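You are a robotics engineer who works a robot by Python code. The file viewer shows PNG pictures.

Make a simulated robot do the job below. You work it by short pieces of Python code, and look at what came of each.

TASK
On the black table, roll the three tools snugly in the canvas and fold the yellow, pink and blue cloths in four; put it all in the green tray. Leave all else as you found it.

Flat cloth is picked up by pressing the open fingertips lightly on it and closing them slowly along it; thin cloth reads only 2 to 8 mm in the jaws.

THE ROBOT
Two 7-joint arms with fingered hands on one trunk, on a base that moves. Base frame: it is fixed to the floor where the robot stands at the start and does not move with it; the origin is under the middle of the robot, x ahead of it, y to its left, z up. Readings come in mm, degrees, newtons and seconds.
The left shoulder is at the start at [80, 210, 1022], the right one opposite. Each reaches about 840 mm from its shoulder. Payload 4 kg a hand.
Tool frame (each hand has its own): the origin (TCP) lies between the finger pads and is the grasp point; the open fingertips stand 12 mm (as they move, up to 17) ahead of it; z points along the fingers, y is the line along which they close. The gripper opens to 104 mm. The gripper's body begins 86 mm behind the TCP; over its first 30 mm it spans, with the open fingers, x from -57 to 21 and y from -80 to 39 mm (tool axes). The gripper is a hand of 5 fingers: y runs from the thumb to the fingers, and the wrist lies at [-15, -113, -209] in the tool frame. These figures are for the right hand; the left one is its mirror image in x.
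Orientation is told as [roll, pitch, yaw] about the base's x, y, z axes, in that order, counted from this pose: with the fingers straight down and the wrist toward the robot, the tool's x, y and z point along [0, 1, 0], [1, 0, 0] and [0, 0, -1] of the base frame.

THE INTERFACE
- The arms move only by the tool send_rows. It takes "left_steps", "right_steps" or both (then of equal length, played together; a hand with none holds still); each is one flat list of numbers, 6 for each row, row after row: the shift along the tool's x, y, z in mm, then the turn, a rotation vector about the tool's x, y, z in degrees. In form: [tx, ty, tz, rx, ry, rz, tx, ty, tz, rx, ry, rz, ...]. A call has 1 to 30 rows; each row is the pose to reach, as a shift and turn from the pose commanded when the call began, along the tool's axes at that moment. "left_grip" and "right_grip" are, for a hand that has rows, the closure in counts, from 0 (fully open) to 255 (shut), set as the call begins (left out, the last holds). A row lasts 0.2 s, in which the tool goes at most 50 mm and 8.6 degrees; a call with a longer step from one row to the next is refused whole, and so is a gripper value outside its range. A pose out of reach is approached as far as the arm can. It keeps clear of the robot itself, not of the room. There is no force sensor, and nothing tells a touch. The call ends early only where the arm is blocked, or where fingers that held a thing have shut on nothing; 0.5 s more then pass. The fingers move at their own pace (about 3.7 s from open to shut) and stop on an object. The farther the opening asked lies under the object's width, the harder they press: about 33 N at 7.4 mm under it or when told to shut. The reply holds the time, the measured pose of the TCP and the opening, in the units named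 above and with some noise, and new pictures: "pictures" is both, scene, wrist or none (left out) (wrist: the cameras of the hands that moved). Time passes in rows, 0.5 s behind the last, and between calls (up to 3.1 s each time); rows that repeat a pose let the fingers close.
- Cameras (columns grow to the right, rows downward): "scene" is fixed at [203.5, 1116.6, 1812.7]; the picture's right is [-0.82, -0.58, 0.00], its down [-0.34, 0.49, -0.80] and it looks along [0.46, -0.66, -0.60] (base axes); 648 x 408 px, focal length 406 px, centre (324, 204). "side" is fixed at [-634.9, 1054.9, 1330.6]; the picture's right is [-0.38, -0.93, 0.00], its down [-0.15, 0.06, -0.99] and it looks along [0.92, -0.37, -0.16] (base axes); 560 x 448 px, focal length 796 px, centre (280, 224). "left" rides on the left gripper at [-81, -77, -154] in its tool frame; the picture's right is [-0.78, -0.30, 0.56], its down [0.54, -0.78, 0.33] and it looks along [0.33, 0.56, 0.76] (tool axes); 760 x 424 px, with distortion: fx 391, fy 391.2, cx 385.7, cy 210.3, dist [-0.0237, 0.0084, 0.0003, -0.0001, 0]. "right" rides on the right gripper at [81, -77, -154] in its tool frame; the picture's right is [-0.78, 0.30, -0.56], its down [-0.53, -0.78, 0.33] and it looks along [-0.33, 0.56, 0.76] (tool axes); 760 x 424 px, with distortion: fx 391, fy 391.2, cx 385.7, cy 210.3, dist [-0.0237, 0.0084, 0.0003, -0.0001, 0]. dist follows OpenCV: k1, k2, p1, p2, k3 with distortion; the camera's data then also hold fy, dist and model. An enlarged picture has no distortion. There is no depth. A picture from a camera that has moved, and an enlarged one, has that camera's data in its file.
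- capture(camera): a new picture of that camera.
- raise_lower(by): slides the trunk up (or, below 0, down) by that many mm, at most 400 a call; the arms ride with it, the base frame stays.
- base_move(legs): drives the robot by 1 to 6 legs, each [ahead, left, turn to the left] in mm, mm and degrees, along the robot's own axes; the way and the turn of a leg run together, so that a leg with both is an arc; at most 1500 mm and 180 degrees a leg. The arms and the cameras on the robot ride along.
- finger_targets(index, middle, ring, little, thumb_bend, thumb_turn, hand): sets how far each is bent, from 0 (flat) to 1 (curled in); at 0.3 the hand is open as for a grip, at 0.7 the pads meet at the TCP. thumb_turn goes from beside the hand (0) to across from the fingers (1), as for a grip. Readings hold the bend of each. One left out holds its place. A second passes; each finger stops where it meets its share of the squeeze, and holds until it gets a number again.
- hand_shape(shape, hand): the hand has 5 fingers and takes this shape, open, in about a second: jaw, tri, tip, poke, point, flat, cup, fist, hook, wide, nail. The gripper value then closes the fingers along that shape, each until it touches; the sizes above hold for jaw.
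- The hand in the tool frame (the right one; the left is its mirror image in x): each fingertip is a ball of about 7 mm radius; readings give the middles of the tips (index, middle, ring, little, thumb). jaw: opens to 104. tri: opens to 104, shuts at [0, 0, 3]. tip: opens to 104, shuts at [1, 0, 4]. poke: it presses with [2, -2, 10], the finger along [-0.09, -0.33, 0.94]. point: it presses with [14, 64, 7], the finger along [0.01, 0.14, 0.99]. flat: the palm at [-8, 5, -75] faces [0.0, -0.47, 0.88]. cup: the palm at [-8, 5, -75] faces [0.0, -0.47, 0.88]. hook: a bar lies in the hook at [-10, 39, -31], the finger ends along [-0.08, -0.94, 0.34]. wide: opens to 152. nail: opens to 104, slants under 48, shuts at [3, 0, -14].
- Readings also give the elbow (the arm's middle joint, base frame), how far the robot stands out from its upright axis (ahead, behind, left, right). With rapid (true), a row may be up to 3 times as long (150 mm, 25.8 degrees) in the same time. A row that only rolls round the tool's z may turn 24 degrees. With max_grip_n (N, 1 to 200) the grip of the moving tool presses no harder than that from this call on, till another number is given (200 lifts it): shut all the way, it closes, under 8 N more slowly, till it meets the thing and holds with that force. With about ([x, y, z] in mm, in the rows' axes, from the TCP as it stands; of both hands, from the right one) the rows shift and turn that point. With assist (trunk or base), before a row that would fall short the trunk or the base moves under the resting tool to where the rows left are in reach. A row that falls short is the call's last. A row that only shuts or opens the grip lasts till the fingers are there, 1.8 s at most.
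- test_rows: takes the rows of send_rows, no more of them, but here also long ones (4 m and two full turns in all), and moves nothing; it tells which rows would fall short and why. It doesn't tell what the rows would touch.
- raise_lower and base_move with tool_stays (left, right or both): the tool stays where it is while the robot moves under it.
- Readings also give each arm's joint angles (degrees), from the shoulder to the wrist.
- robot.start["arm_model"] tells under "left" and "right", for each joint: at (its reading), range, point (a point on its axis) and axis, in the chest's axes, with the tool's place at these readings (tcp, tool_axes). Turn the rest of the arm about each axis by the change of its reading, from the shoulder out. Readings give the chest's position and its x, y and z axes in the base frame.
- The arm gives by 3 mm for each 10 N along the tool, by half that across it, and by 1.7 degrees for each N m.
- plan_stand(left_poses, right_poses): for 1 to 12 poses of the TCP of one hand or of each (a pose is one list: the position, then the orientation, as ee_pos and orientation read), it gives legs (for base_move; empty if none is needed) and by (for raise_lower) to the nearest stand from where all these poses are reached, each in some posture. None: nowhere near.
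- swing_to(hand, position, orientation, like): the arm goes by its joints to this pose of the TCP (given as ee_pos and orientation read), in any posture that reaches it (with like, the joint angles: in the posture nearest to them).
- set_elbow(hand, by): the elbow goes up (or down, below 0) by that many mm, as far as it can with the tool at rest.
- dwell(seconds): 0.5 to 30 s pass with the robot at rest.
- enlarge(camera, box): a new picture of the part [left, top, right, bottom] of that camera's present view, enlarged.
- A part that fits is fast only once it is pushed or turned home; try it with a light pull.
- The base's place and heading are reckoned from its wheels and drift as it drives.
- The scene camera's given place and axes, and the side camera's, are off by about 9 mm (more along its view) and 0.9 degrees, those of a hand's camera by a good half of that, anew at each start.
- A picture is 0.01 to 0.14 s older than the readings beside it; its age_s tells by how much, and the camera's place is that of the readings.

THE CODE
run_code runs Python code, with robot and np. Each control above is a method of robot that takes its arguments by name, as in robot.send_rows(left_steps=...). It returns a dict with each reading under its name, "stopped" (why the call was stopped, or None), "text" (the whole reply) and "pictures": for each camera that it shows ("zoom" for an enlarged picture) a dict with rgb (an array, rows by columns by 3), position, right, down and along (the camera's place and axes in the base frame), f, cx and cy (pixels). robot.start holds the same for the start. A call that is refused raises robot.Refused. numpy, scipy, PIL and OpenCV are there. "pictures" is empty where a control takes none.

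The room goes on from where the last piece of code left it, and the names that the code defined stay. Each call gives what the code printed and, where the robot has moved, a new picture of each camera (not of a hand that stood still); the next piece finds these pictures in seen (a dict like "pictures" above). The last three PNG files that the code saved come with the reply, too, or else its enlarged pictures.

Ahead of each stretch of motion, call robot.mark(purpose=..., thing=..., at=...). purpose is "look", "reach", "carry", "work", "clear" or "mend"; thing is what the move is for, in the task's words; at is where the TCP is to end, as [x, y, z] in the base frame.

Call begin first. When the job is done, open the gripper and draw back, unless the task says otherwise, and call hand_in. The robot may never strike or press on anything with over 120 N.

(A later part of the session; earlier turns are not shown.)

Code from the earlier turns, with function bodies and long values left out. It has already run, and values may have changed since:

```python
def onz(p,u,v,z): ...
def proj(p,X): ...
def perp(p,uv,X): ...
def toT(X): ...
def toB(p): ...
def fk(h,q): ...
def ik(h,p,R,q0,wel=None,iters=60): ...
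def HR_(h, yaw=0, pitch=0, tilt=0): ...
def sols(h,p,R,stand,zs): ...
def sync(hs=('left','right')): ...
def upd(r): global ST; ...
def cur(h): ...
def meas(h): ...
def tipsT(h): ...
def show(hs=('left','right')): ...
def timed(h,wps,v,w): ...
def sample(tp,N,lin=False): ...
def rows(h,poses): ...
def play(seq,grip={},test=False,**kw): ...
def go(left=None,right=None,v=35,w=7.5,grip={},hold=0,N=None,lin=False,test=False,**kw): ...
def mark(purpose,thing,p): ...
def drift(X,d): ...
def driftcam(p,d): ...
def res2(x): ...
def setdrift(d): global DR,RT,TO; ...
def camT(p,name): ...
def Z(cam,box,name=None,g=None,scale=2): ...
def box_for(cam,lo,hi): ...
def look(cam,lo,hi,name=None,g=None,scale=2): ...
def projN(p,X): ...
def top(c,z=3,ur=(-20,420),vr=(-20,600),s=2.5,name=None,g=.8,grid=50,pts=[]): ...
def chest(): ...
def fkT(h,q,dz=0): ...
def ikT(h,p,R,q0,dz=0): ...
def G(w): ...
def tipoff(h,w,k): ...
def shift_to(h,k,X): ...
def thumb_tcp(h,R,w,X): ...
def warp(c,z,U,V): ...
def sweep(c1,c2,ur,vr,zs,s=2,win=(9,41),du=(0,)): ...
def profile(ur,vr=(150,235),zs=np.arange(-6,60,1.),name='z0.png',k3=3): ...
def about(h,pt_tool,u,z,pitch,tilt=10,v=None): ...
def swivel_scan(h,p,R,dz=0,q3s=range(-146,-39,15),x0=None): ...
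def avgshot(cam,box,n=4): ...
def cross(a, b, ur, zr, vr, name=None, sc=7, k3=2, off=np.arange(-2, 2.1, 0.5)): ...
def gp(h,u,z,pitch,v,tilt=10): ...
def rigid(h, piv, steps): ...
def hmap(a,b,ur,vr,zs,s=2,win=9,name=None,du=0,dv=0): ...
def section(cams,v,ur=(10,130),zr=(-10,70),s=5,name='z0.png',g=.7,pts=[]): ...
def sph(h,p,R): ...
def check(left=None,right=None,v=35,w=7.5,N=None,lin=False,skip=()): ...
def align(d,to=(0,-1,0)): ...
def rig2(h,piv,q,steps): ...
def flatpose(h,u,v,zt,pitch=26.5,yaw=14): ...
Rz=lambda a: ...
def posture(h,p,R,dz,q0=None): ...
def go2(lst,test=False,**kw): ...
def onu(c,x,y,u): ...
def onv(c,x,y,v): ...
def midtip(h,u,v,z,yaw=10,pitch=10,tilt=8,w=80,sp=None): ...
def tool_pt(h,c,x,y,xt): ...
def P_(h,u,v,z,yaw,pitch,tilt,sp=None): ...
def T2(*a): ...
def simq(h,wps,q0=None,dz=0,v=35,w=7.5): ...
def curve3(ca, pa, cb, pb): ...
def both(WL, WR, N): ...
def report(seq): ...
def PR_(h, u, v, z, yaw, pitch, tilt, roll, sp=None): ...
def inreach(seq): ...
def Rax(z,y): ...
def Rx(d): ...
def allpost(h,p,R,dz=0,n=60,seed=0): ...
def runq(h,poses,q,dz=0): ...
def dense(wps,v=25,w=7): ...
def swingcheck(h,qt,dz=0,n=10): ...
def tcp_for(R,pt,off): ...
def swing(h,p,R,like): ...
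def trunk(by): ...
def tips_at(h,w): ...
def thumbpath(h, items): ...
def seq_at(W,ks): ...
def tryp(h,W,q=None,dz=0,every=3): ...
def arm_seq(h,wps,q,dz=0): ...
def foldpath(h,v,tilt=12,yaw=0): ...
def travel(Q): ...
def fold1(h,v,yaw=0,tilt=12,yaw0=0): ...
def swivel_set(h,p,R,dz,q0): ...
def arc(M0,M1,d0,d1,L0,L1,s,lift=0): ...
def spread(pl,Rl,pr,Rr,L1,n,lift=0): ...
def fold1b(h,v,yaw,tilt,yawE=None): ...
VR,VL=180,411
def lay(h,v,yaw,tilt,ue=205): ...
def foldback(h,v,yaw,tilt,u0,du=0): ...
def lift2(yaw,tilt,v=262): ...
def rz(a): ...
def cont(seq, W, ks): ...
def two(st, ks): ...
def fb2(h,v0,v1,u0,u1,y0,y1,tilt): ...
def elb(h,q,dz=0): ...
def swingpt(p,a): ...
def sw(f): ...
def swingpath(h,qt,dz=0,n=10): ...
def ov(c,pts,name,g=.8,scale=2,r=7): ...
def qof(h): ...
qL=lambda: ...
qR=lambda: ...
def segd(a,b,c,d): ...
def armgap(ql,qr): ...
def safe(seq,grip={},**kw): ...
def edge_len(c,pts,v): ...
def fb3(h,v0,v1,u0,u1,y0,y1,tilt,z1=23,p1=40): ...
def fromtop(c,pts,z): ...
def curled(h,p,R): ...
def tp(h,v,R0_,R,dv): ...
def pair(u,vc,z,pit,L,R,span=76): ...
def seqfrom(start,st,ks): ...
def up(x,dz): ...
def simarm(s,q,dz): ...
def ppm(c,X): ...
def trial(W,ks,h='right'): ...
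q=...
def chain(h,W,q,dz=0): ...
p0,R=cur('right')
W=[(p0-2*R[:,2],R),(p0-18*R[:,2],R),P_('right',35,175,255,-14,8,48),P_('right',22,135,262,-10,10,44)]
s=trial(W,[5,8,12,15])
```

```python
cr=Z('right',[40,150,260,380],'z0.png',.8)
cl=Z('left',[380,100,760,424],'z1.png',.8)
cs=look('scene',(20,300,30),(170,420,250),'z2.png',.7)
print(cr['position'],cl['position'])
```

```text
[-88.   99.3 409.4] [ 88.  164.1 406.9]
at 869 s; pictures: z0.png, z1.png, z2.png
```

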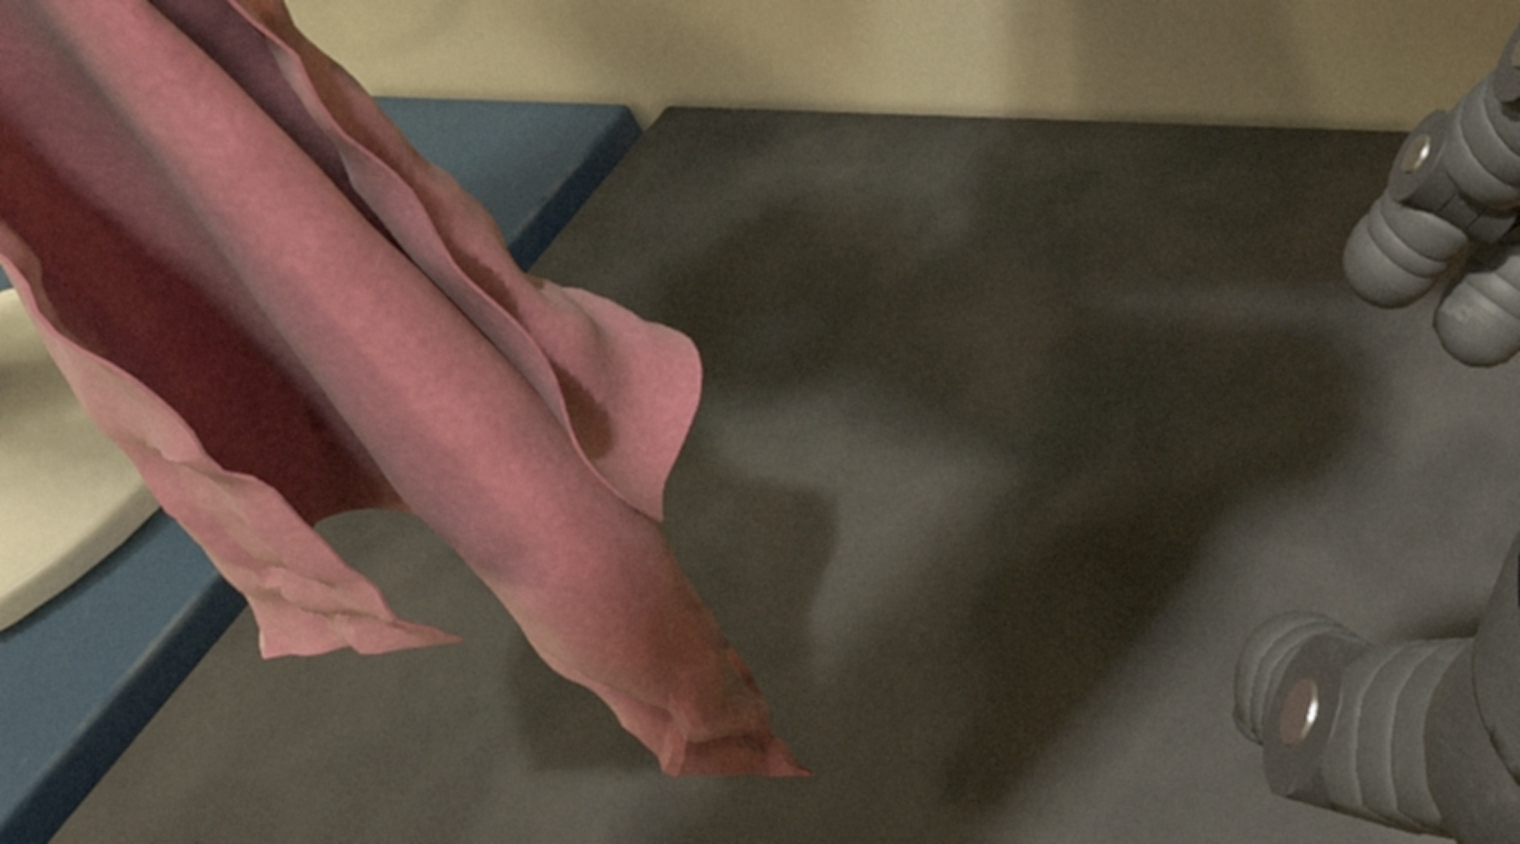

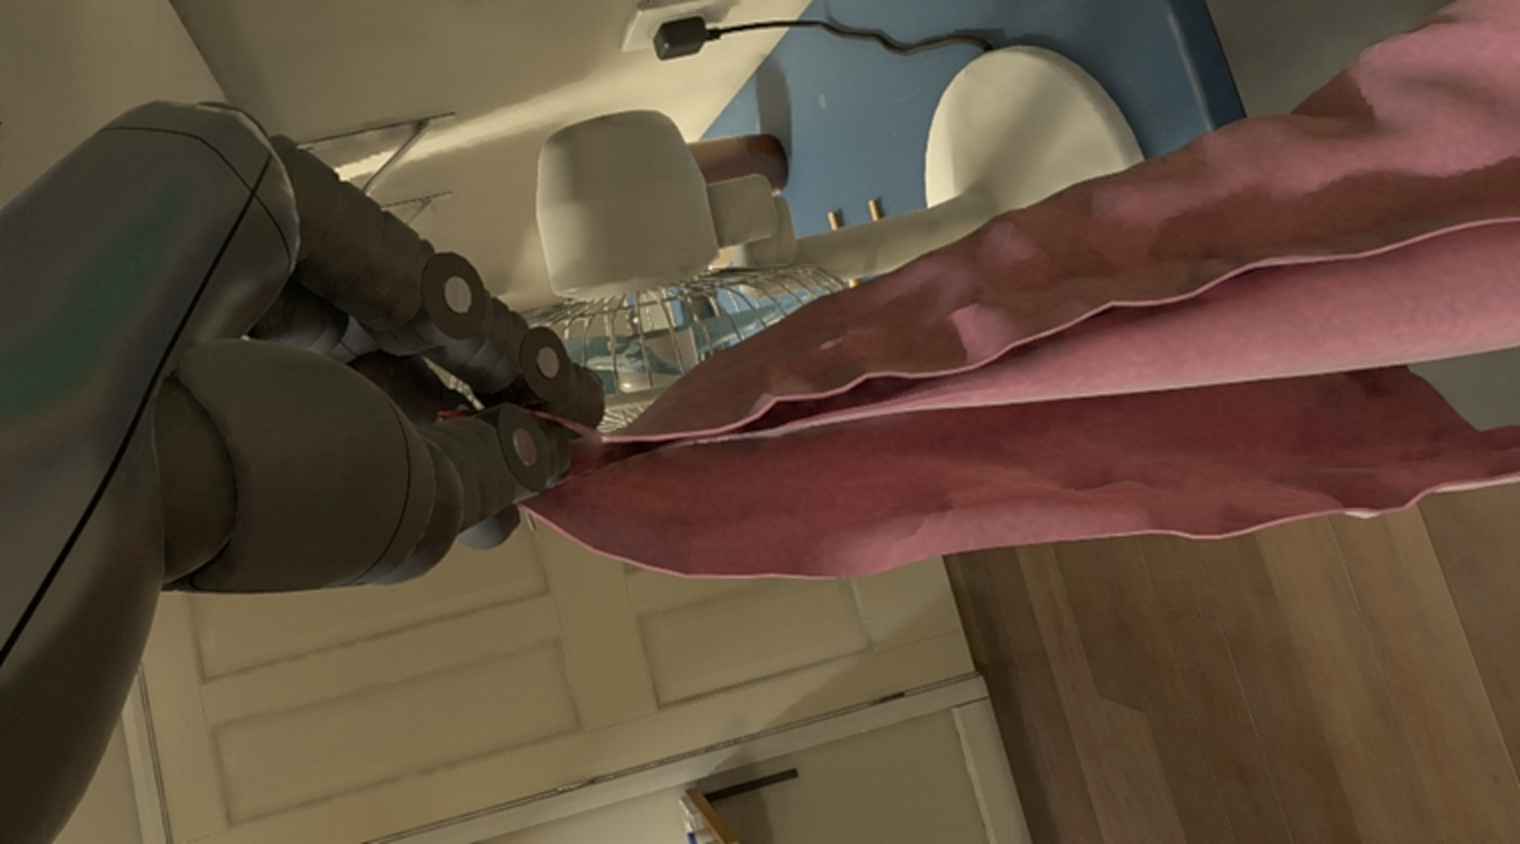

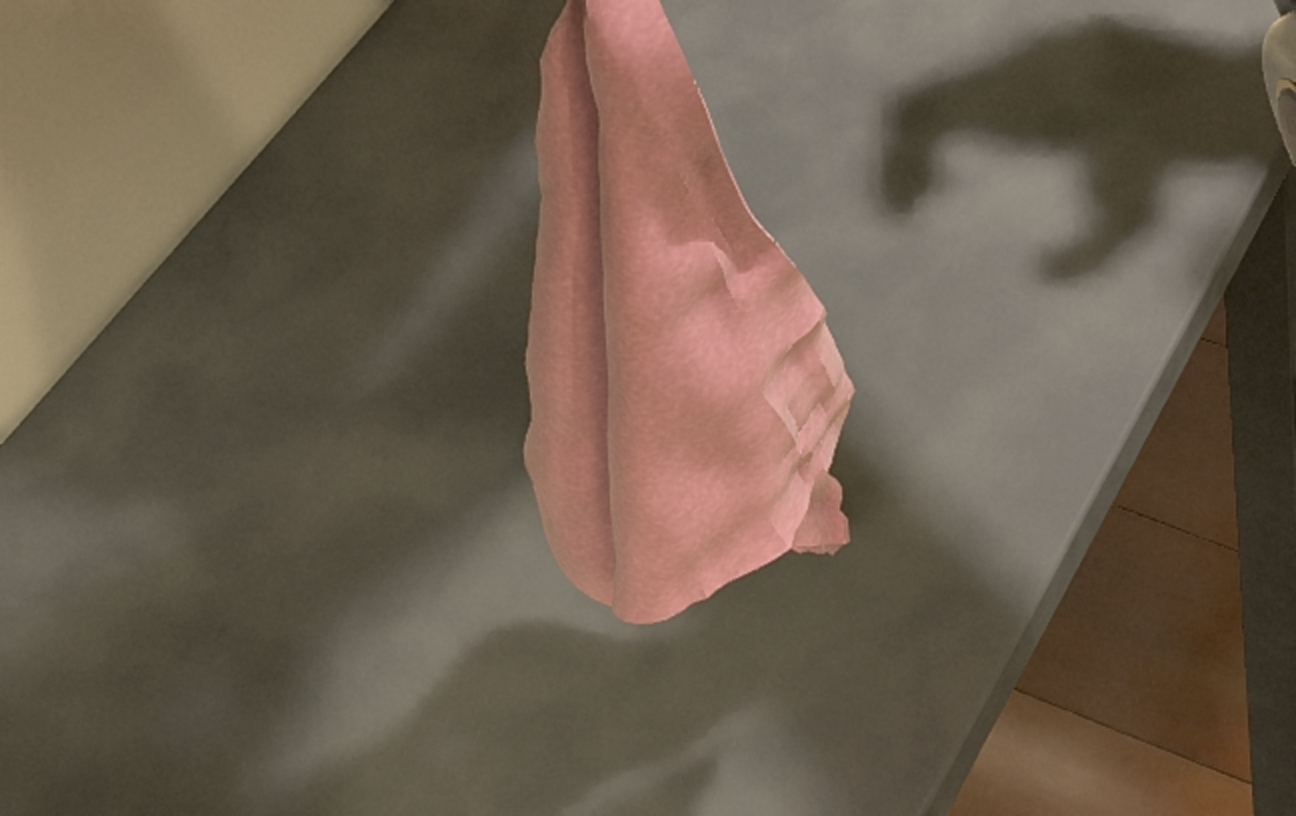

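```python
crA=cr
U=curve3(cl,[(870,378),(980,368),(1110,305),(1190,298),(1250,268),(1370,253),(1470,220),(1515,220)],cr,[(100,-130),(235,0),(300,60),(340,140),(410,185),(450,260),(520,325),(555,375),(585,460),(662,520)])
for x in U: print(x)
pl=meas('left')[0]
for z in(135,145,155,165,175):
    X=onz(cr,662/2,520/2,z);print(z,X.round(),np.linalg.norm(X-pl).round())
cd=look('side',(20,300,30),(170,420,250),'z1.png',.7)
print('C',T2((cr,462,639),(cs,853,390)),'tail',T2((cr,812,774),(cs,832,553)))
```

```text
[84.0, 353.1, 316.9, 4.3]
[81.0, 343.8, 304.3, 0.2]
[86.8, 344.8, 275.0, 0.0]
[84.6, 345.5, 257.9, 0.0]
[87.6, 344.2, 244.8, 0.1]
[85.0, 342.1, 221.4, 0.1]
[86.8, 340.0, 200.5, 0.1]
[84.8, 337.7, 194.0, 0.1]
135 [ 84. 337. 135.] 259.0
145 [ 78. 329. 145.] 250.0
155 [ 71. 320. 155.] 241.0
165 [ 65. 311. 165.] 234.0
175 [ 59. 303. 175.] 227.0
C (array([ 35.5, 342.5, 161.2]), [0.5, 0.5]) tail (array([ 68.1, 332.5,  30.5]), [1.5, 1.5])
at 869 s; pictures: z1.png
```

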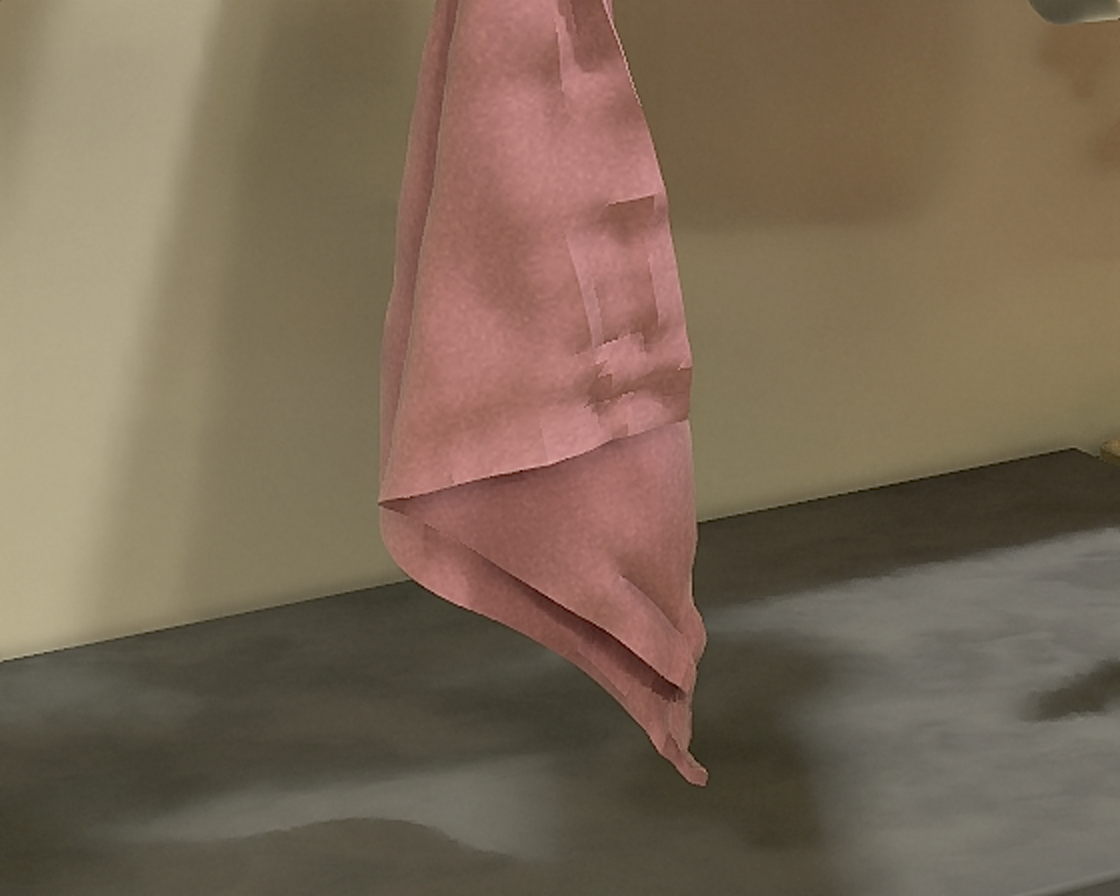

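```python
tgt=P_('right',62,215,180,-12,2,86)
q0=np.array([10,-20,-10,90,110,-48,-45.])
q1,e=ikT('right',*tgt,q0,0);print(q1.round(),e,elb('right',q1).round())
qa=qR()
for t in np.linspace(0,1,9):
    q=qa+(q1-qa)*t;f=fkT('right',q,0);print(round(t,2),np.round(f[0]),f[1][:,2].round(2),f[2][3].round(),f[2][5].round())
W=[tgt,P_('right',85,345,162,-12,0,90),P_('right',80,290,190,-6,2,84),P_('right',62,224,241,2,7,62),P_('right',36,196,277,10,11,43),P_('right',15,181,298,14,14,27),P_('right',-42,180,282,14,14,27)]
chain('right',W,q1)
```

```text
[ 13. -15. -17.  72. 120. -44. -50.] 0.007133718898026873 [-357.    6.  317.]
0.0 [ 21. 131. 262.] [ 0.2  0.7 -0.7] [-347. -216.  400.] [-139.    1.  380.]
0.12 [ -5. 122. 194.] [ 0.1  0.6 -0.8] [-375. -187.  386.] [-142.   -1.  346.]
0.25 [-36. 134. 147.] [-0.   0.7 -0.7] [-395. -155.  374.] [-145.    2.  313.]
0.38 [-61. 161. 121.] [-0.1  0.8 -0.7] [-406. -121.  362.] [-146.    9.  284.]
0.5 [-69. 195. 115.] [-0.2  0.8 -0.5] [-409.  -87.  351.] [-144.   19.  257.]
0.62 [-59. 225. 124.] [-0.2  0.9 -0.4] [-404.  -56.  341.] [-137.   28.  233.]
0.75 [-30. 242. 142.] [-0.1  1.  -0.3] [-393.  -29.  332.] [-125.   35.  212.]
0.88 [ 12. 240. 162.] [ 0.   1.  -0.2] [-377.   -8.  324.] [-110.   37.  193.]
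1.0 [ 62. 215. 180.] [ 0.2  1.  -0.1] [-357.    6.  317.] [-92.  33. 176.]
   (7, np.float64(0.1), 175, 42) [ 78. -13. -96.  51. 143. -38. -73.] [-296.   49.  309.]
   (20, np.float64(0.0), 180, 19) [ 43. -11. -53.  70. 112. -38. -45.] [-324.   25.  309.]
   (47, np.float64(0.0), 145, 16) [ 35. -17. -33.  99.  63. -52. -16.] [-354.   41.  320.]
   (30, np.float64(0.0), 136, 7) [ 32. -19. -31. 117.  42. -62. -11.] [-365.   42.  324.]
   (18, np.float64(0.0), 119, 6) [ 28. -24. -34. 128.  23. -64. -11.] [-387.   44.  333.]
   (14, np.float64(0.0), 73, 5) [ 21. -41. -25. 133.  28. -55. -24.] [-462.   57.  387.]
at 869 s; pictures: none, as the robot has not moved
```

```python
qa=qR()
for t_,q0 in[((40,180,225,-10,6,72),[0,-20,0,95,90,-45,-30]),((40,170,240,-10,8,62),[-5,-20,5,100,75,-45,-15]),((40,160,245,-10,8,56),[-10,-20,10,105,60,-45,-5]),((50,200,230,-10,4,80),[5,-15,-10,85,105,-45,-35])]:
    tgt=P_('right',*t_);q1,e=ikT('right',*tgt,np.array(q0,float),0);print(t_,q1.round(),round(e,2),elb('right',q1).round())
    print('   ',[np.round(fkT('right',qa+(q1-qa)*t,0)[0]).astype(int).tolist() for t in np.linspace(0,1,7)])
```

```text
(40, 180, 225, -10, 6, 72) [  2. -24.  -3.  96.  94. -39. -31.] 0.0 [-403.   -5.  336.]
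    [[21, 131, 262], [0, 119, 208], [-23, 128, 175], [-34, 150, 163], [-27, 174, 171], [0, 187, 194], [40, 180, 225]]
(40, 170, 240, -10, 8, 62) [ -3. -26.  -0. 106.  75. -33. -17.] 0.0 [-414.  -19.  342.]
    [[21, 131, 262], [5, 123, 225], [-9, 128, 202], [-15, 143, 193], [-9, 159, 198], [11, 170, 215], [40, 170, 240]]
(40, 160, 245, -10, 8, 56) [ -8. -27.   2. 111.  59. -32.  -4.] 0.0 [-415.  -32.  344.]
    [[21, 131, 262], [10, 124, 234], [0, 127, 216], [-4, 137, 209], [2, 148, 212], [17, 158, 225], [40, 160, 245]]
(50, 200, 230, -10, 4, 80) [  6. -21.  -8.  90. 102. -41. -34.] 0.0 [-387.    0.  328.]
    [[21, 131, 262], [-5, 122, 200], [-32, 139, 164], [-43, 169, 154], [-31, 199, 167], [2, 212, 195], [50, 200, 230]]
at 869 s; pictures: none, as the robot has not moved
```

```python
tgt=P_('right',42,172,238,-10,8,64);q1,e=ikT('right',*tgt,np.array([2,-25,-4,104,78,-36,-20.]),0);print(q1.round(),elb('right',q1).round())
mark('reach','pink cloth: second corner',(88,346,162))
swing('right',*tgt,q1);show(['right'])
cr=look('right',(40,300,110),(130,380,220),'z0.png',.8)
for a in[(-12,0,90),(-4,0,90),(-20,0,90),(-12,0,80)]:
    R=HR_('right',*a);pq=np.array([86,345,161.])
    s=trial([(pq-90*R[:,2]+[0,0,8],R),(pq,R)],[6,12]);print(a,inreach(s))
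```

```text
[  2. -26.  -3. 104.  78. -36. -21.] [-411.   -6.  340.]
right t 871.4 pos [ 41.7 172.2 238.2] err [-0.3  0.2  0.2] rot err [ 0.1 -0.   0.3] open 43.6 elbow [-412.   -2.  342.] q [  3. -26.  -3. 104.  79. -36. -22.]
(2, np.float64(0.1), 148, 35) [[18.0, -10.0, -31.0, 64.0, 135.0, -42.0, -60.0], [80.0, -12.0, -100.0, 51.0, 146.0, -38.0, -74.0]]
rows 12 span 232 250 {'lupper': (42, 11, 6)}
max step 22.0
(-12, 0, 90) True
(2, np.float64(0.0), 153, 10) [[6.0, -3.0, -19.0, 59.0, 128.0, -47.0, -50.0], [-18.0, 6.0, -20.0, 49.0, 162.0, -37.0, -73.0]]
rows 12 span 232 250 {'lupper': (42, 11, 6)}
max step 23.0
(-4, 0, 90) True
(22, np.float64(0.0), 130, 11) [[36.0, -20.0, -41.0, 66.0, 135.0, -42.0, -68.0], [73.0, -21.0, -79.0, 51.0, 139.0, -41.0, -81.0]]
rows 12 span 232 250 {'lupper': (42, 11, 6)}
max step 22.0
(-20, 0, 90) True
(3, np.float64(0.0), 150, 28) [[12.0, -15.0, -25.0, 78.0, 116.0, -29.0, -46.0], [61.0, -7.0, -90.0, 62.0, 152.0, -21.0, -79.0]]
rows 12 span 230 244 {'lupper': (42, 11, 6)}
max step 19.0
(-12, 0, 80) True
at 871 s; pictures: scene, right, side, z0.png
```

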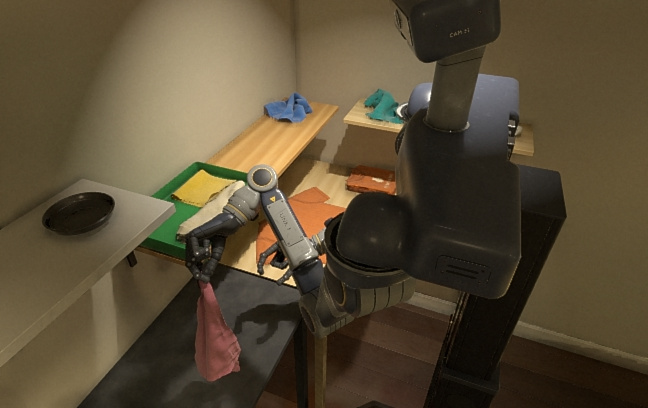

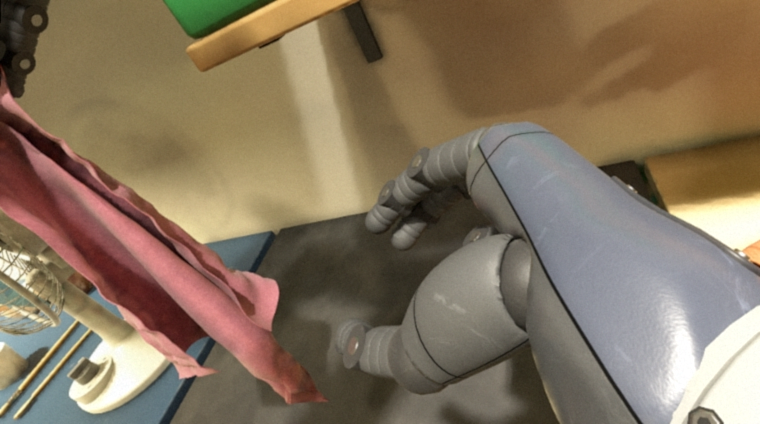

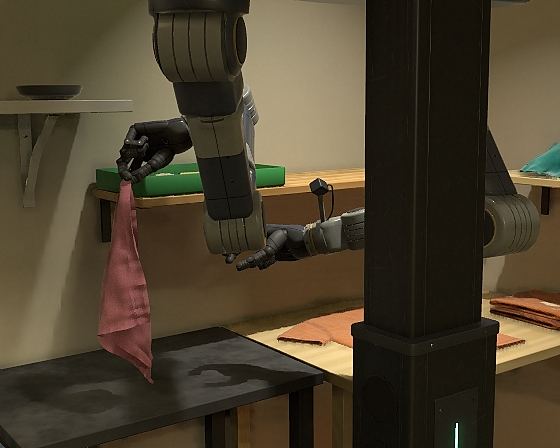

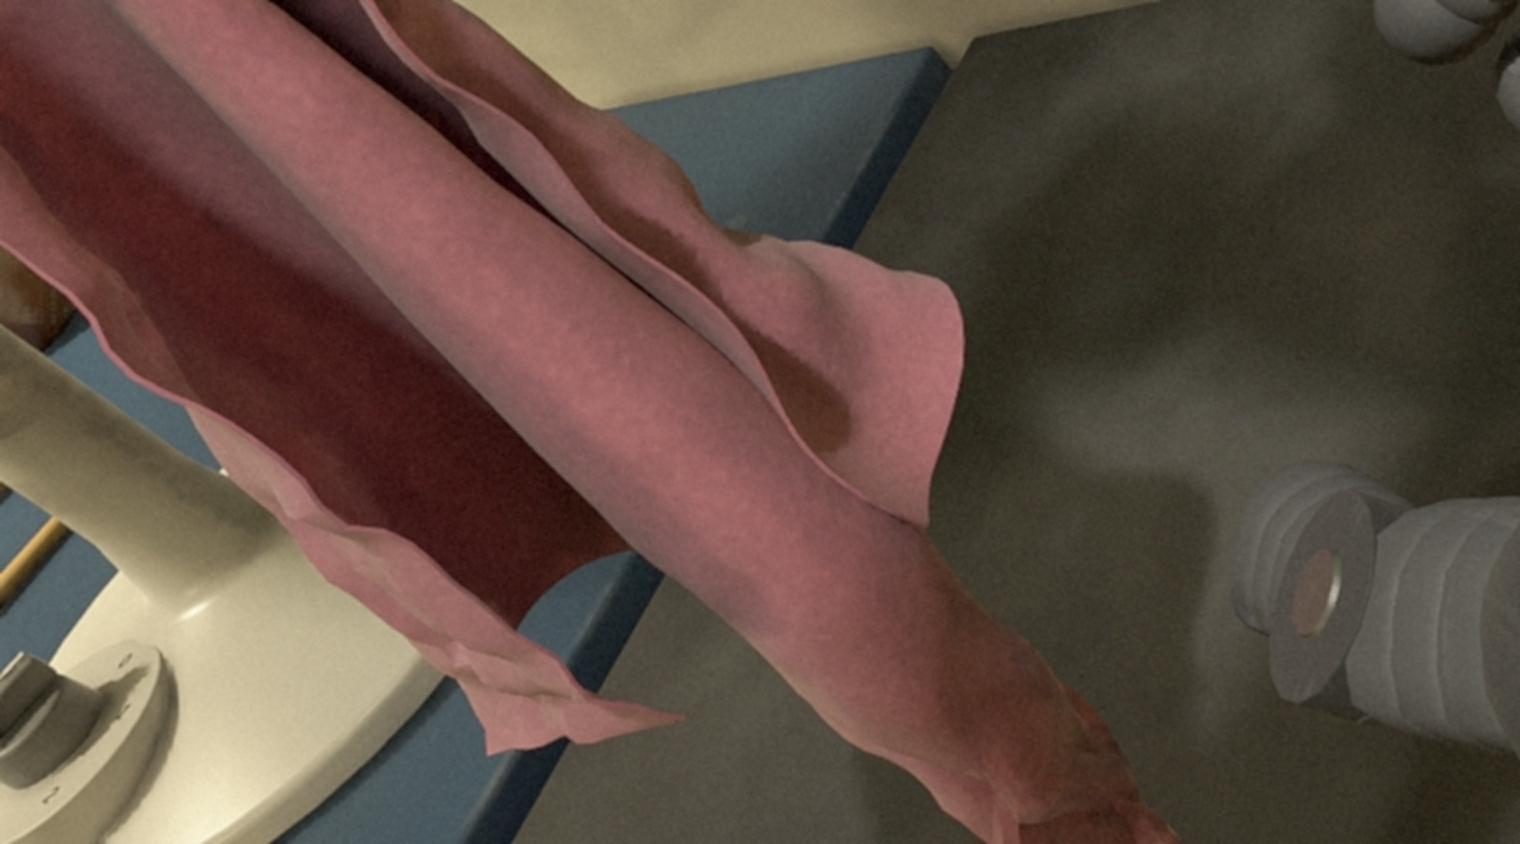

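```python
print(cr['position'])
print('A',T2((crA,662,520),(cr,927,526)),'C',T2((crA,462,639),(cr,686,717)))
print('bulge',T2((crA,697,345),(cr,955,295)),T2((crA,545,280),(cr,762,236)))
for x in curve3(cr,[(927,526),(935,470),(955,400),(963,335),(945,282),(900,270),(840,246),(790,240)],crA,[(662,530),(662,520),(667,470),(690,425),(702,380),(692,340),(650,322),(600,294),(560,283),(530,275)]): print('low',x)
for x in curve3(cr,[(927,526),(860,495),(800,440),(760,365),(700,295),(600,220),(530,135)],crA,[(670,525),(662,520),(620,490),(585,460),(555,375),(520,325),(450,260),(410,185),(340,140)]): print('up',x)
```

```text
[-69.7  85.3 361.6]
A (array([ 79.6, 331.2, 142.3]), [0.4, 0.4]) C (array([ 34.7, 342.1, 161.4]), [0.2, 0.2])
bulge (array([131.6, 349.9, 145.5]), [0.3, 0.3]) (array([125.4, 374.4, 175.5]), [0.6, 0.6])
low [81.3, 333.1, 140.7, 0.1]
low [97.5, 344.3, 135.0, 0.1]
low [109.5, 341.9, 140.2, 0.0]
low [123.9, 346.2, 142.2, 0.1]
low [128.3, 346.1, 152.3, 0.9]
low [223.5, 481.8, 60.5, 0.3]
low [61.6, 269.7, 231.9, 0.8]
low [87.7, 313.2, 210.2, 0.0]
up [88.7, 345.5, 129.6, 0.0]
up [74.4, 329.4, 160.8, 0.0]
up [77.7, 335.7, 172.8, 0.1]
up [84.5, 338.6, 185.5, 0.1]
up [85.5, 338.2, 202.9, 0.1]
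up [86.2, 344.0, 222.3, 0.1]
up [84.6, 338.1, 243.2, 0.1]
at 871 s; pictures: none, as the robot has not moved
```

```python
for a,pq in[((-45,0,90),(99,338,159)),((-38,0,90),(99,338,159)),((-30,0,90),(99,338,159)),((-38,0,80),(99,338,159)),((-45,0,90),(99,290,159)),((-55,0,88),(99,290,159))]:
    R=HR_('right',*a);pq=np.array(pq,float)
    s=trial([(pq+[-20,-80,15],HR_('right',a[0]+6,2,a[2]-6)),(pq+[-17,-35,0],R),(pq,R)],[6,9,13]);print(a,pq,inreach(s))
```

```text
(20, np.float64(0.0), 83, 14) [[62.0, -38.0, -46.0, 68.0, 130.0, -41.0, -87.0], [78.0, -40.0, -51.0, 48.0, 135.0, -56.0, -99.0], [87.0, -42.0, -56.0, 39.0, 134.0, -58.0, -105.0]]
rows 13 span 235 245 {'lupper': (42, 12, 6)}
max step 22.0
right hand would fall short: row 6, 7, 8, 9, 10, 11, 12, 13 (row 6: the arm would meet the robot's body; short by 8.0 mm and 3.0 degrees; another posture of the arm reaches the last pose; with assist the robot looks for a place from which the rows are in reach)
(-45, 0, 90) [ 99. 338. 159.] False
(24, np.float64(0.0), 97, 12) [[54.0, -30.0, -47.0, 69.0, 131.0, -37.0, -79.0], [72.0, -35.0, -55.0, 52.0, 136.0, -50.0, -92.0], [83.0, -37.0, -62.0, 43.0, 135.0, -51.0, -98.0]]
rows 13 span 235 245 {'lupper': (42, 12, 6)}
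max step 22.0
(-38, 0, 90) [ 99. 338. 159.] True
(23, np.float64(0.0), 123, 10) [[41.0, -21.0, -45.0, 70.0, 133.0, -33.0, -71.0], [65.0, -27.0, -62.0, 54.0, 140.0, -44.0, -86.0], [78.0, -30.0, -71.0, 47.0, 139.0, -45.0, -90.0]]
rows 13 span 235 245 {'lupper': (42, 12, 6)}
max step 22.0
(-30, 0, 90) [ 99. 338. 159.] True
(22, np.float64(0.0), 83, 13) [[52.0, -34.0, -46.0, 78.0, 120.0, -24.0, -75.0], [69.0, -42.0, -50.0, 63.0, 127.0, -38.0, -92.0], [78.0, -44.0, -55.0, 56.0, 126.0, -40.0, -98.0]]
rows 13 span 235 245 {'lupper': (42, 12, 6)}
max step 22.0
right hand would fall short: row 8, 9, 10, 11, 12, 13 (row 8: the arm would meet the robot's body; short by 17.0 mm and 3.0 degrees; another posture of the arm reaches the last pose; with assist the robot looks for a place from which the rows are in reach)
(-38, 0, 80) [ 99. 338. 159.] False
(26, np.float64(0.0), 85, 11) [[53.0, -33.0, -40.0, 72.0, 131.0, -39.0, -80.0], [70.0, -37.0, -48.0, 56.0, 137.0, -52.0, -92.0], [79.0, -38.0, -54.0, 48.0, 137.0, -53.0, -97.0]]
rows 13 span 244 266 {'lupper': (42, 12, 6)}
max step 18.0
right hand would fall short: row 8, 9, 10, 11, 12, 13 (row 8: the arm would meet the robot's body; short by 17.0 mm and 3.0 degrees; another posture of the arm reaches the last pose; with assist the robot looks for a place from which the rows are in reach)
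(-45, 0, 90) [ 99. 290. 159.] False
(20, np.float64(0.0), 69, 14) [[65.0, -43.0, -39.0, 72.0, 131.0, -43.0, -90.0], [78.0, -45.0, -42.0, 52.0, 136.0, -58.0, -101.0], [86.0, -45.0, -46.0, 44.0, 135.0, -60.0, -107.0]]
rows 13 span 244 266 {'lupper': (42, 12, 6)}
max step 18.0
right hand would fall short: row 5, 6, 7, 8, 9, 10, 11, 12, 13 (row 5: the arm would meet the robot's body; short by 7.0 mm and 3.0 degrees; another posture of the arm reaches the last pose; with assist the robot looks for a place from which the rows are in reach)
(-55, 0, 88) [ 99. 290. 159.] False
at 871 s; pictures: scene, side
```

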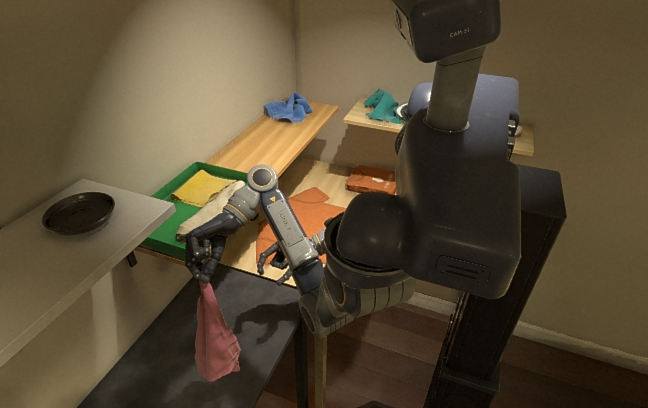

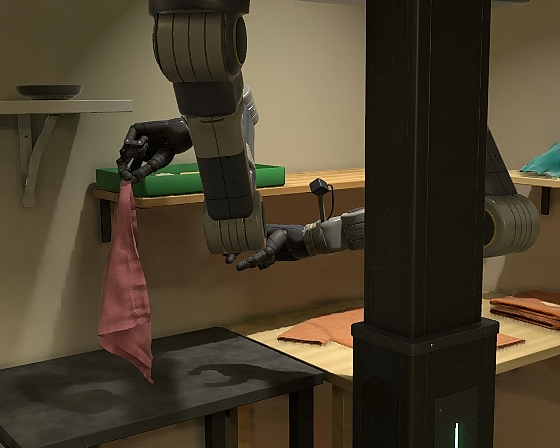

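```python
Rr=HR_('right',-34,0,90)
W=[P_('right',85,245,165,-24,3,82),(np.array([108,298,122.]),Rr),(np.array([109,324,120.]),Rr),(np.array([102,337,121.]),Rr)]
s=trial(W,[5,9,12,15])
mark('reach','pink cloth: second corner',(96,338,157))
safe(s,{'right':G(31)},max_grip_n=20);show(['right']);print(tipsT('right')[[0,1,4]].round(1))
cr=look('right',(55,310,110),(135,370,200),'z0.png',.75)
cs=look('scene',(30,290,90),(140,400,200),'z1.png',.7)
cd=look('side',(30,290,90),(140,400,200),'z2.png',.7)
```

```text
(11, np.float64(0.0), 134, 14) [[40.0, -20.0, -43.0, 69.0, 132.0, -33.0, -71.0], [88.0, -26.0, -74.0, 37.0, 140.0, -52.0, -92.0], [94.0, -29.0, -77.0, 30.0, 138.0, -55.0, -97.0], [94.0, -30.0, -76.0, 29.0, 139.0, -56.0, -99.0]]
rows 15 span 246 279 {'lupper': (42, 14, 6)}
max step 24.0
right t 874.9 pos [101.7 337.7 121. ] err [-0.3  0.7  0. ] rot err [-0.1 -0.2  0.1] open 31.8 elbow [-274.  150.  347.] q [ 93. -30. -73.  30. 136. -56. -98.]
[[123.  328.7 129. ]
 [123.1 327.7 112.2]
 [ 82.3 352.8 120.9]]
at 875 s; pictures: scene, right, side, z0.png, z1.png, z2.png
```

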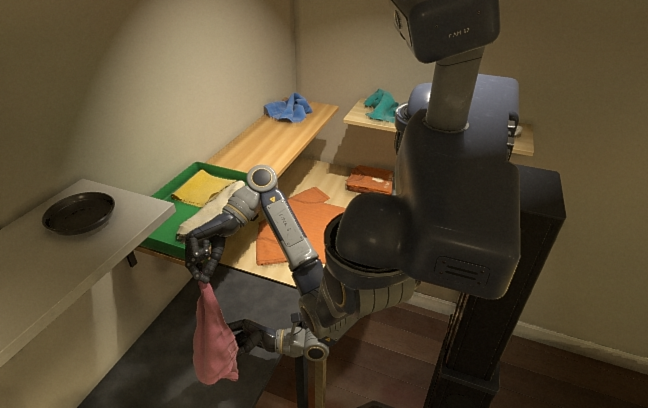

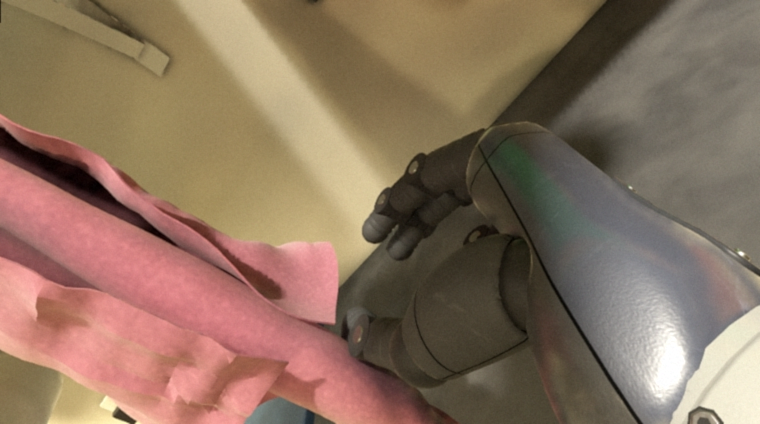

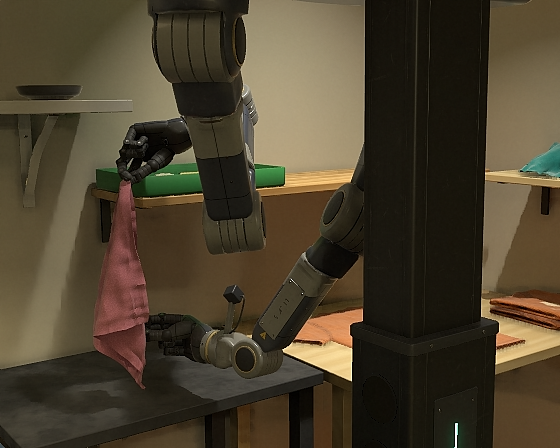

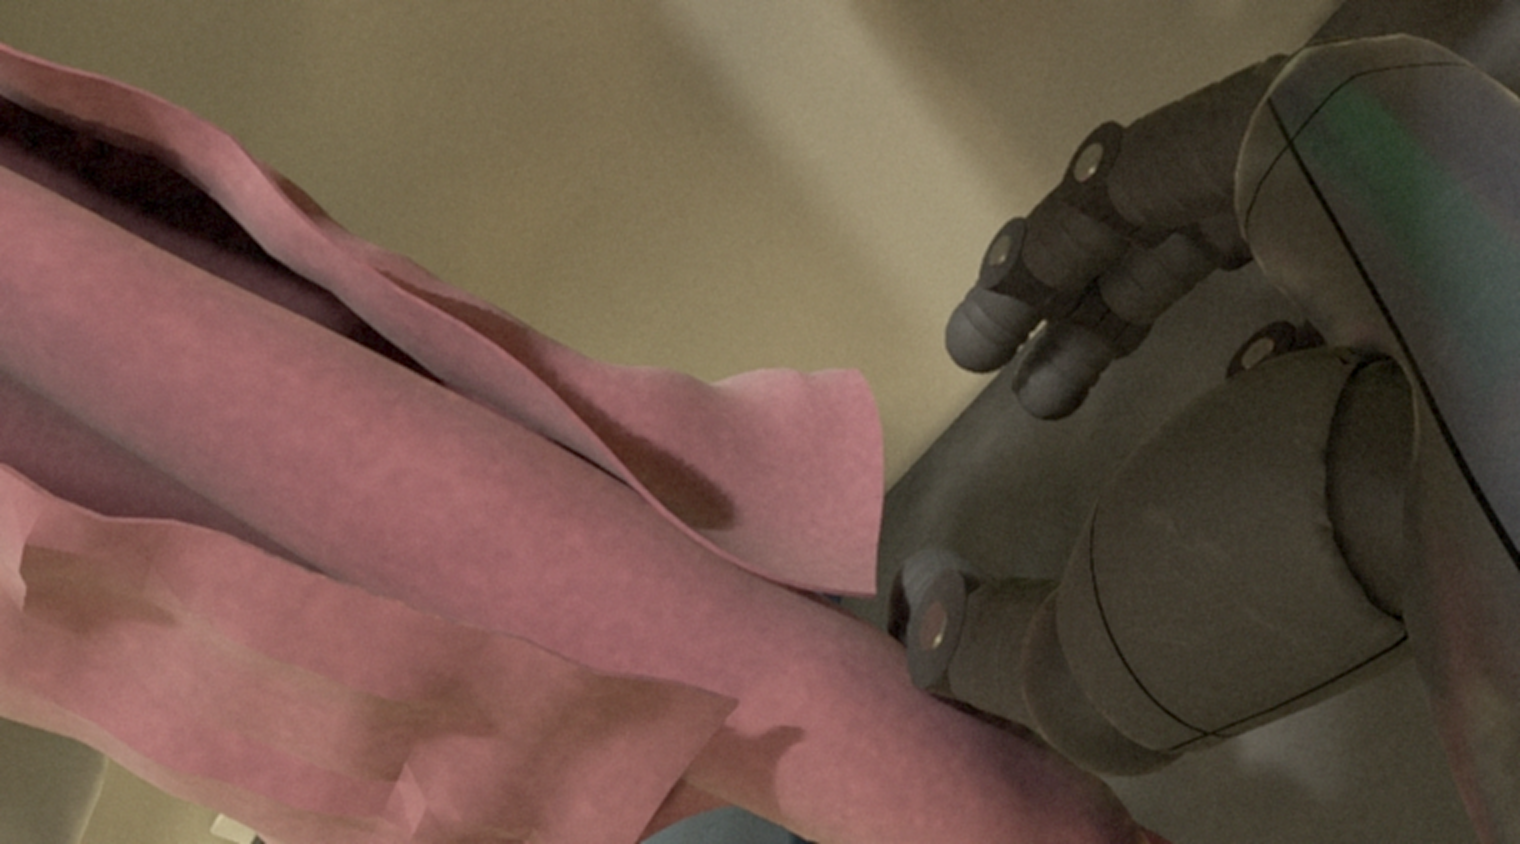

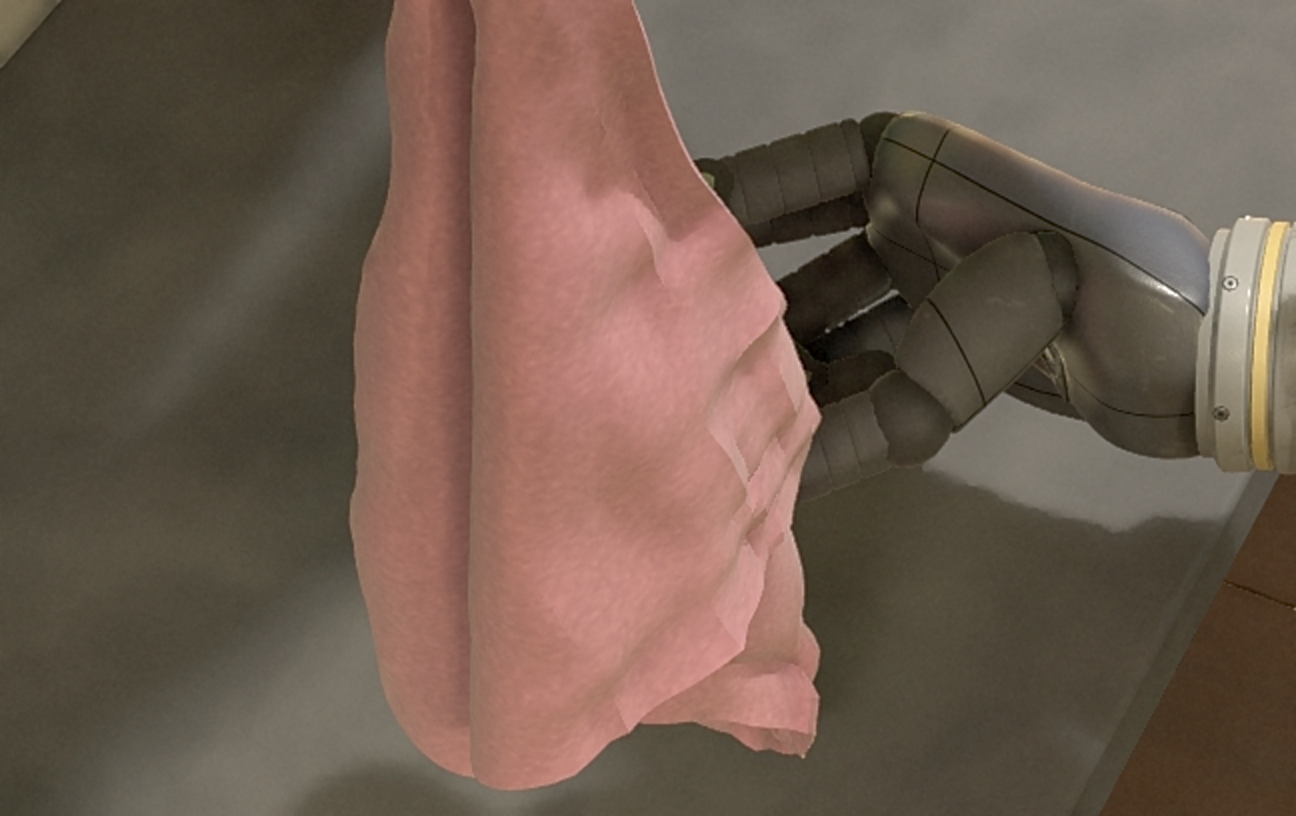

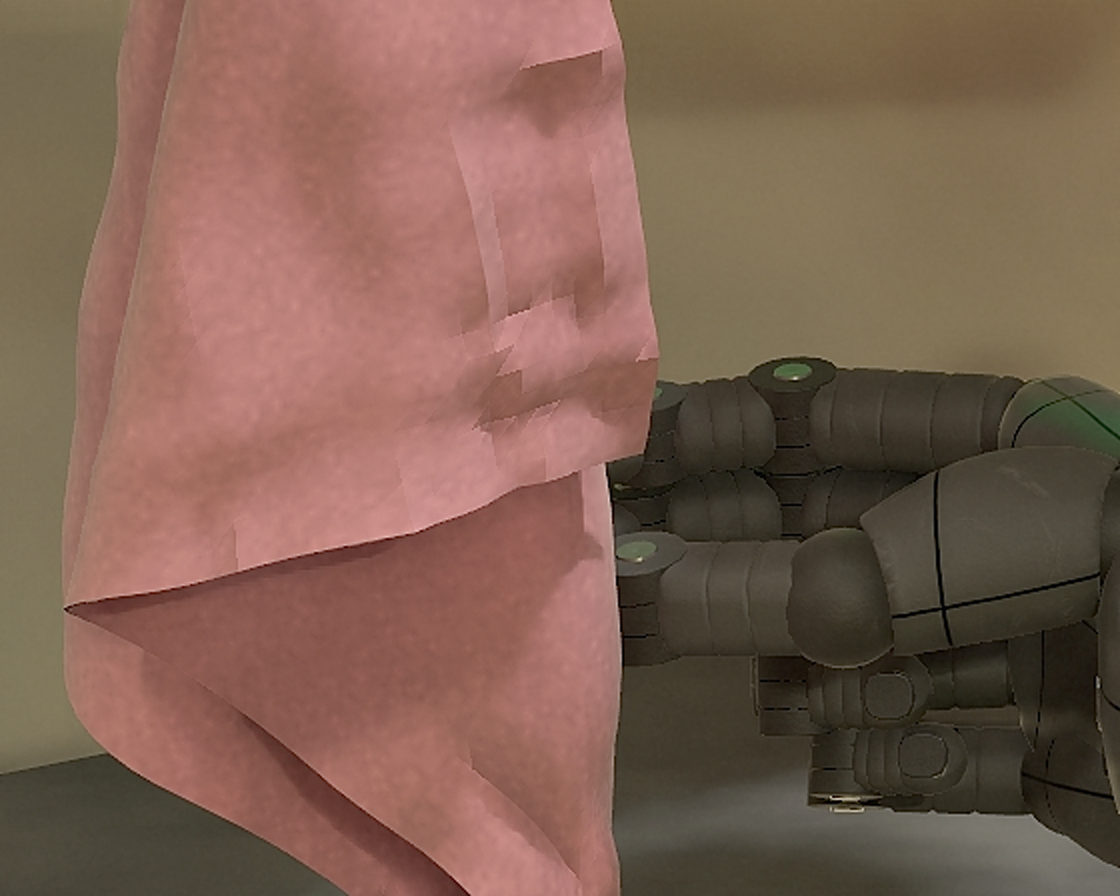

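```python
p,R=meas('right')
for n,(x,y),zs in[('A',(876,595),(140,142,144)),('low mid',(882,470),(137,140)),('bulge',(865,375),(143,146)),('up1',(720,555),(160,)),('up2',(620,462),(175,))]:
    for z in zs:
        X=onz(cr,x/2,y/2,z);print(n,X.round(1),(R.T@(X-p)).round(1),np.linalg.norm(X-meas('left')[0]).round())
print(cr['position'])
```

```text
A [ 61.  340.6 140. ] [ 19.1 -35.3 -20.3] 254.0
A [ 57.2 337.5 142. ] [ 21.1 -36.8 -25. ] 253.0
A [ 53.3 334.4 144. ] [ 23.1 -38.2 -29.7] 252.0
low mid [ 95.8 345.9 137. ] [16.  -9.4  3.5] 256.0
low mid [ 88.6 341.2 140. ] [ 19.  -12.8  -4.4] 253.0
bulge [116.9 344.3 143. ] [22.   9.1 14. ] 252.0
bulge [107.7 339.2 146. ] [25.   4.3  4.6] 249.0
up1 [ 61.4 347.  160. ] [ 39.1 -38.5 -14.8] 234.0
up2 [ 75.6 353.  175. ] [ 54.1 -30.   -1.9] 218.0
[-47.8 253.4 196.6]
at 875 s; pictures: none, as the robot has not moved
```

```python
print('C',T2((cr,738,703),(cs,820,418),(cd,643,452)))
cl=Z('left',[560,100,760,424],'z1.png',.8)
cr2=Z('right',[0,80,400,400],'z0.png',.8)
from scipy.optimize import least_squares
F=np.array([[79.6,331.2,142.3],[131.6,349.9,145.5]]);px=np.array([[876,595],[863,373]])/2
def res(x):
    Q=(F-F[0])@rz(x[2]).T+F[0]+[x[0],x[1],x[3]]
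    return np.r_[(np.array([proj(cr,q)[:2] for q in Q])-px).ravel(),x[3]*2,x[2]*.3]
r=least_squares(res,[0,0,0,0]);print(r.x.round(1),r.fun.round(1))
```

```text
C (array([ 43.7, 346.6, 153.2]), [2.2, 5.1, 3.8])
[-23.2   5.6 -15.1  -0. ] [ 0.6 -0.  -0.8  0.  -0.  -4.5]
at 875 s; pictures: z1.png, z0.png
```

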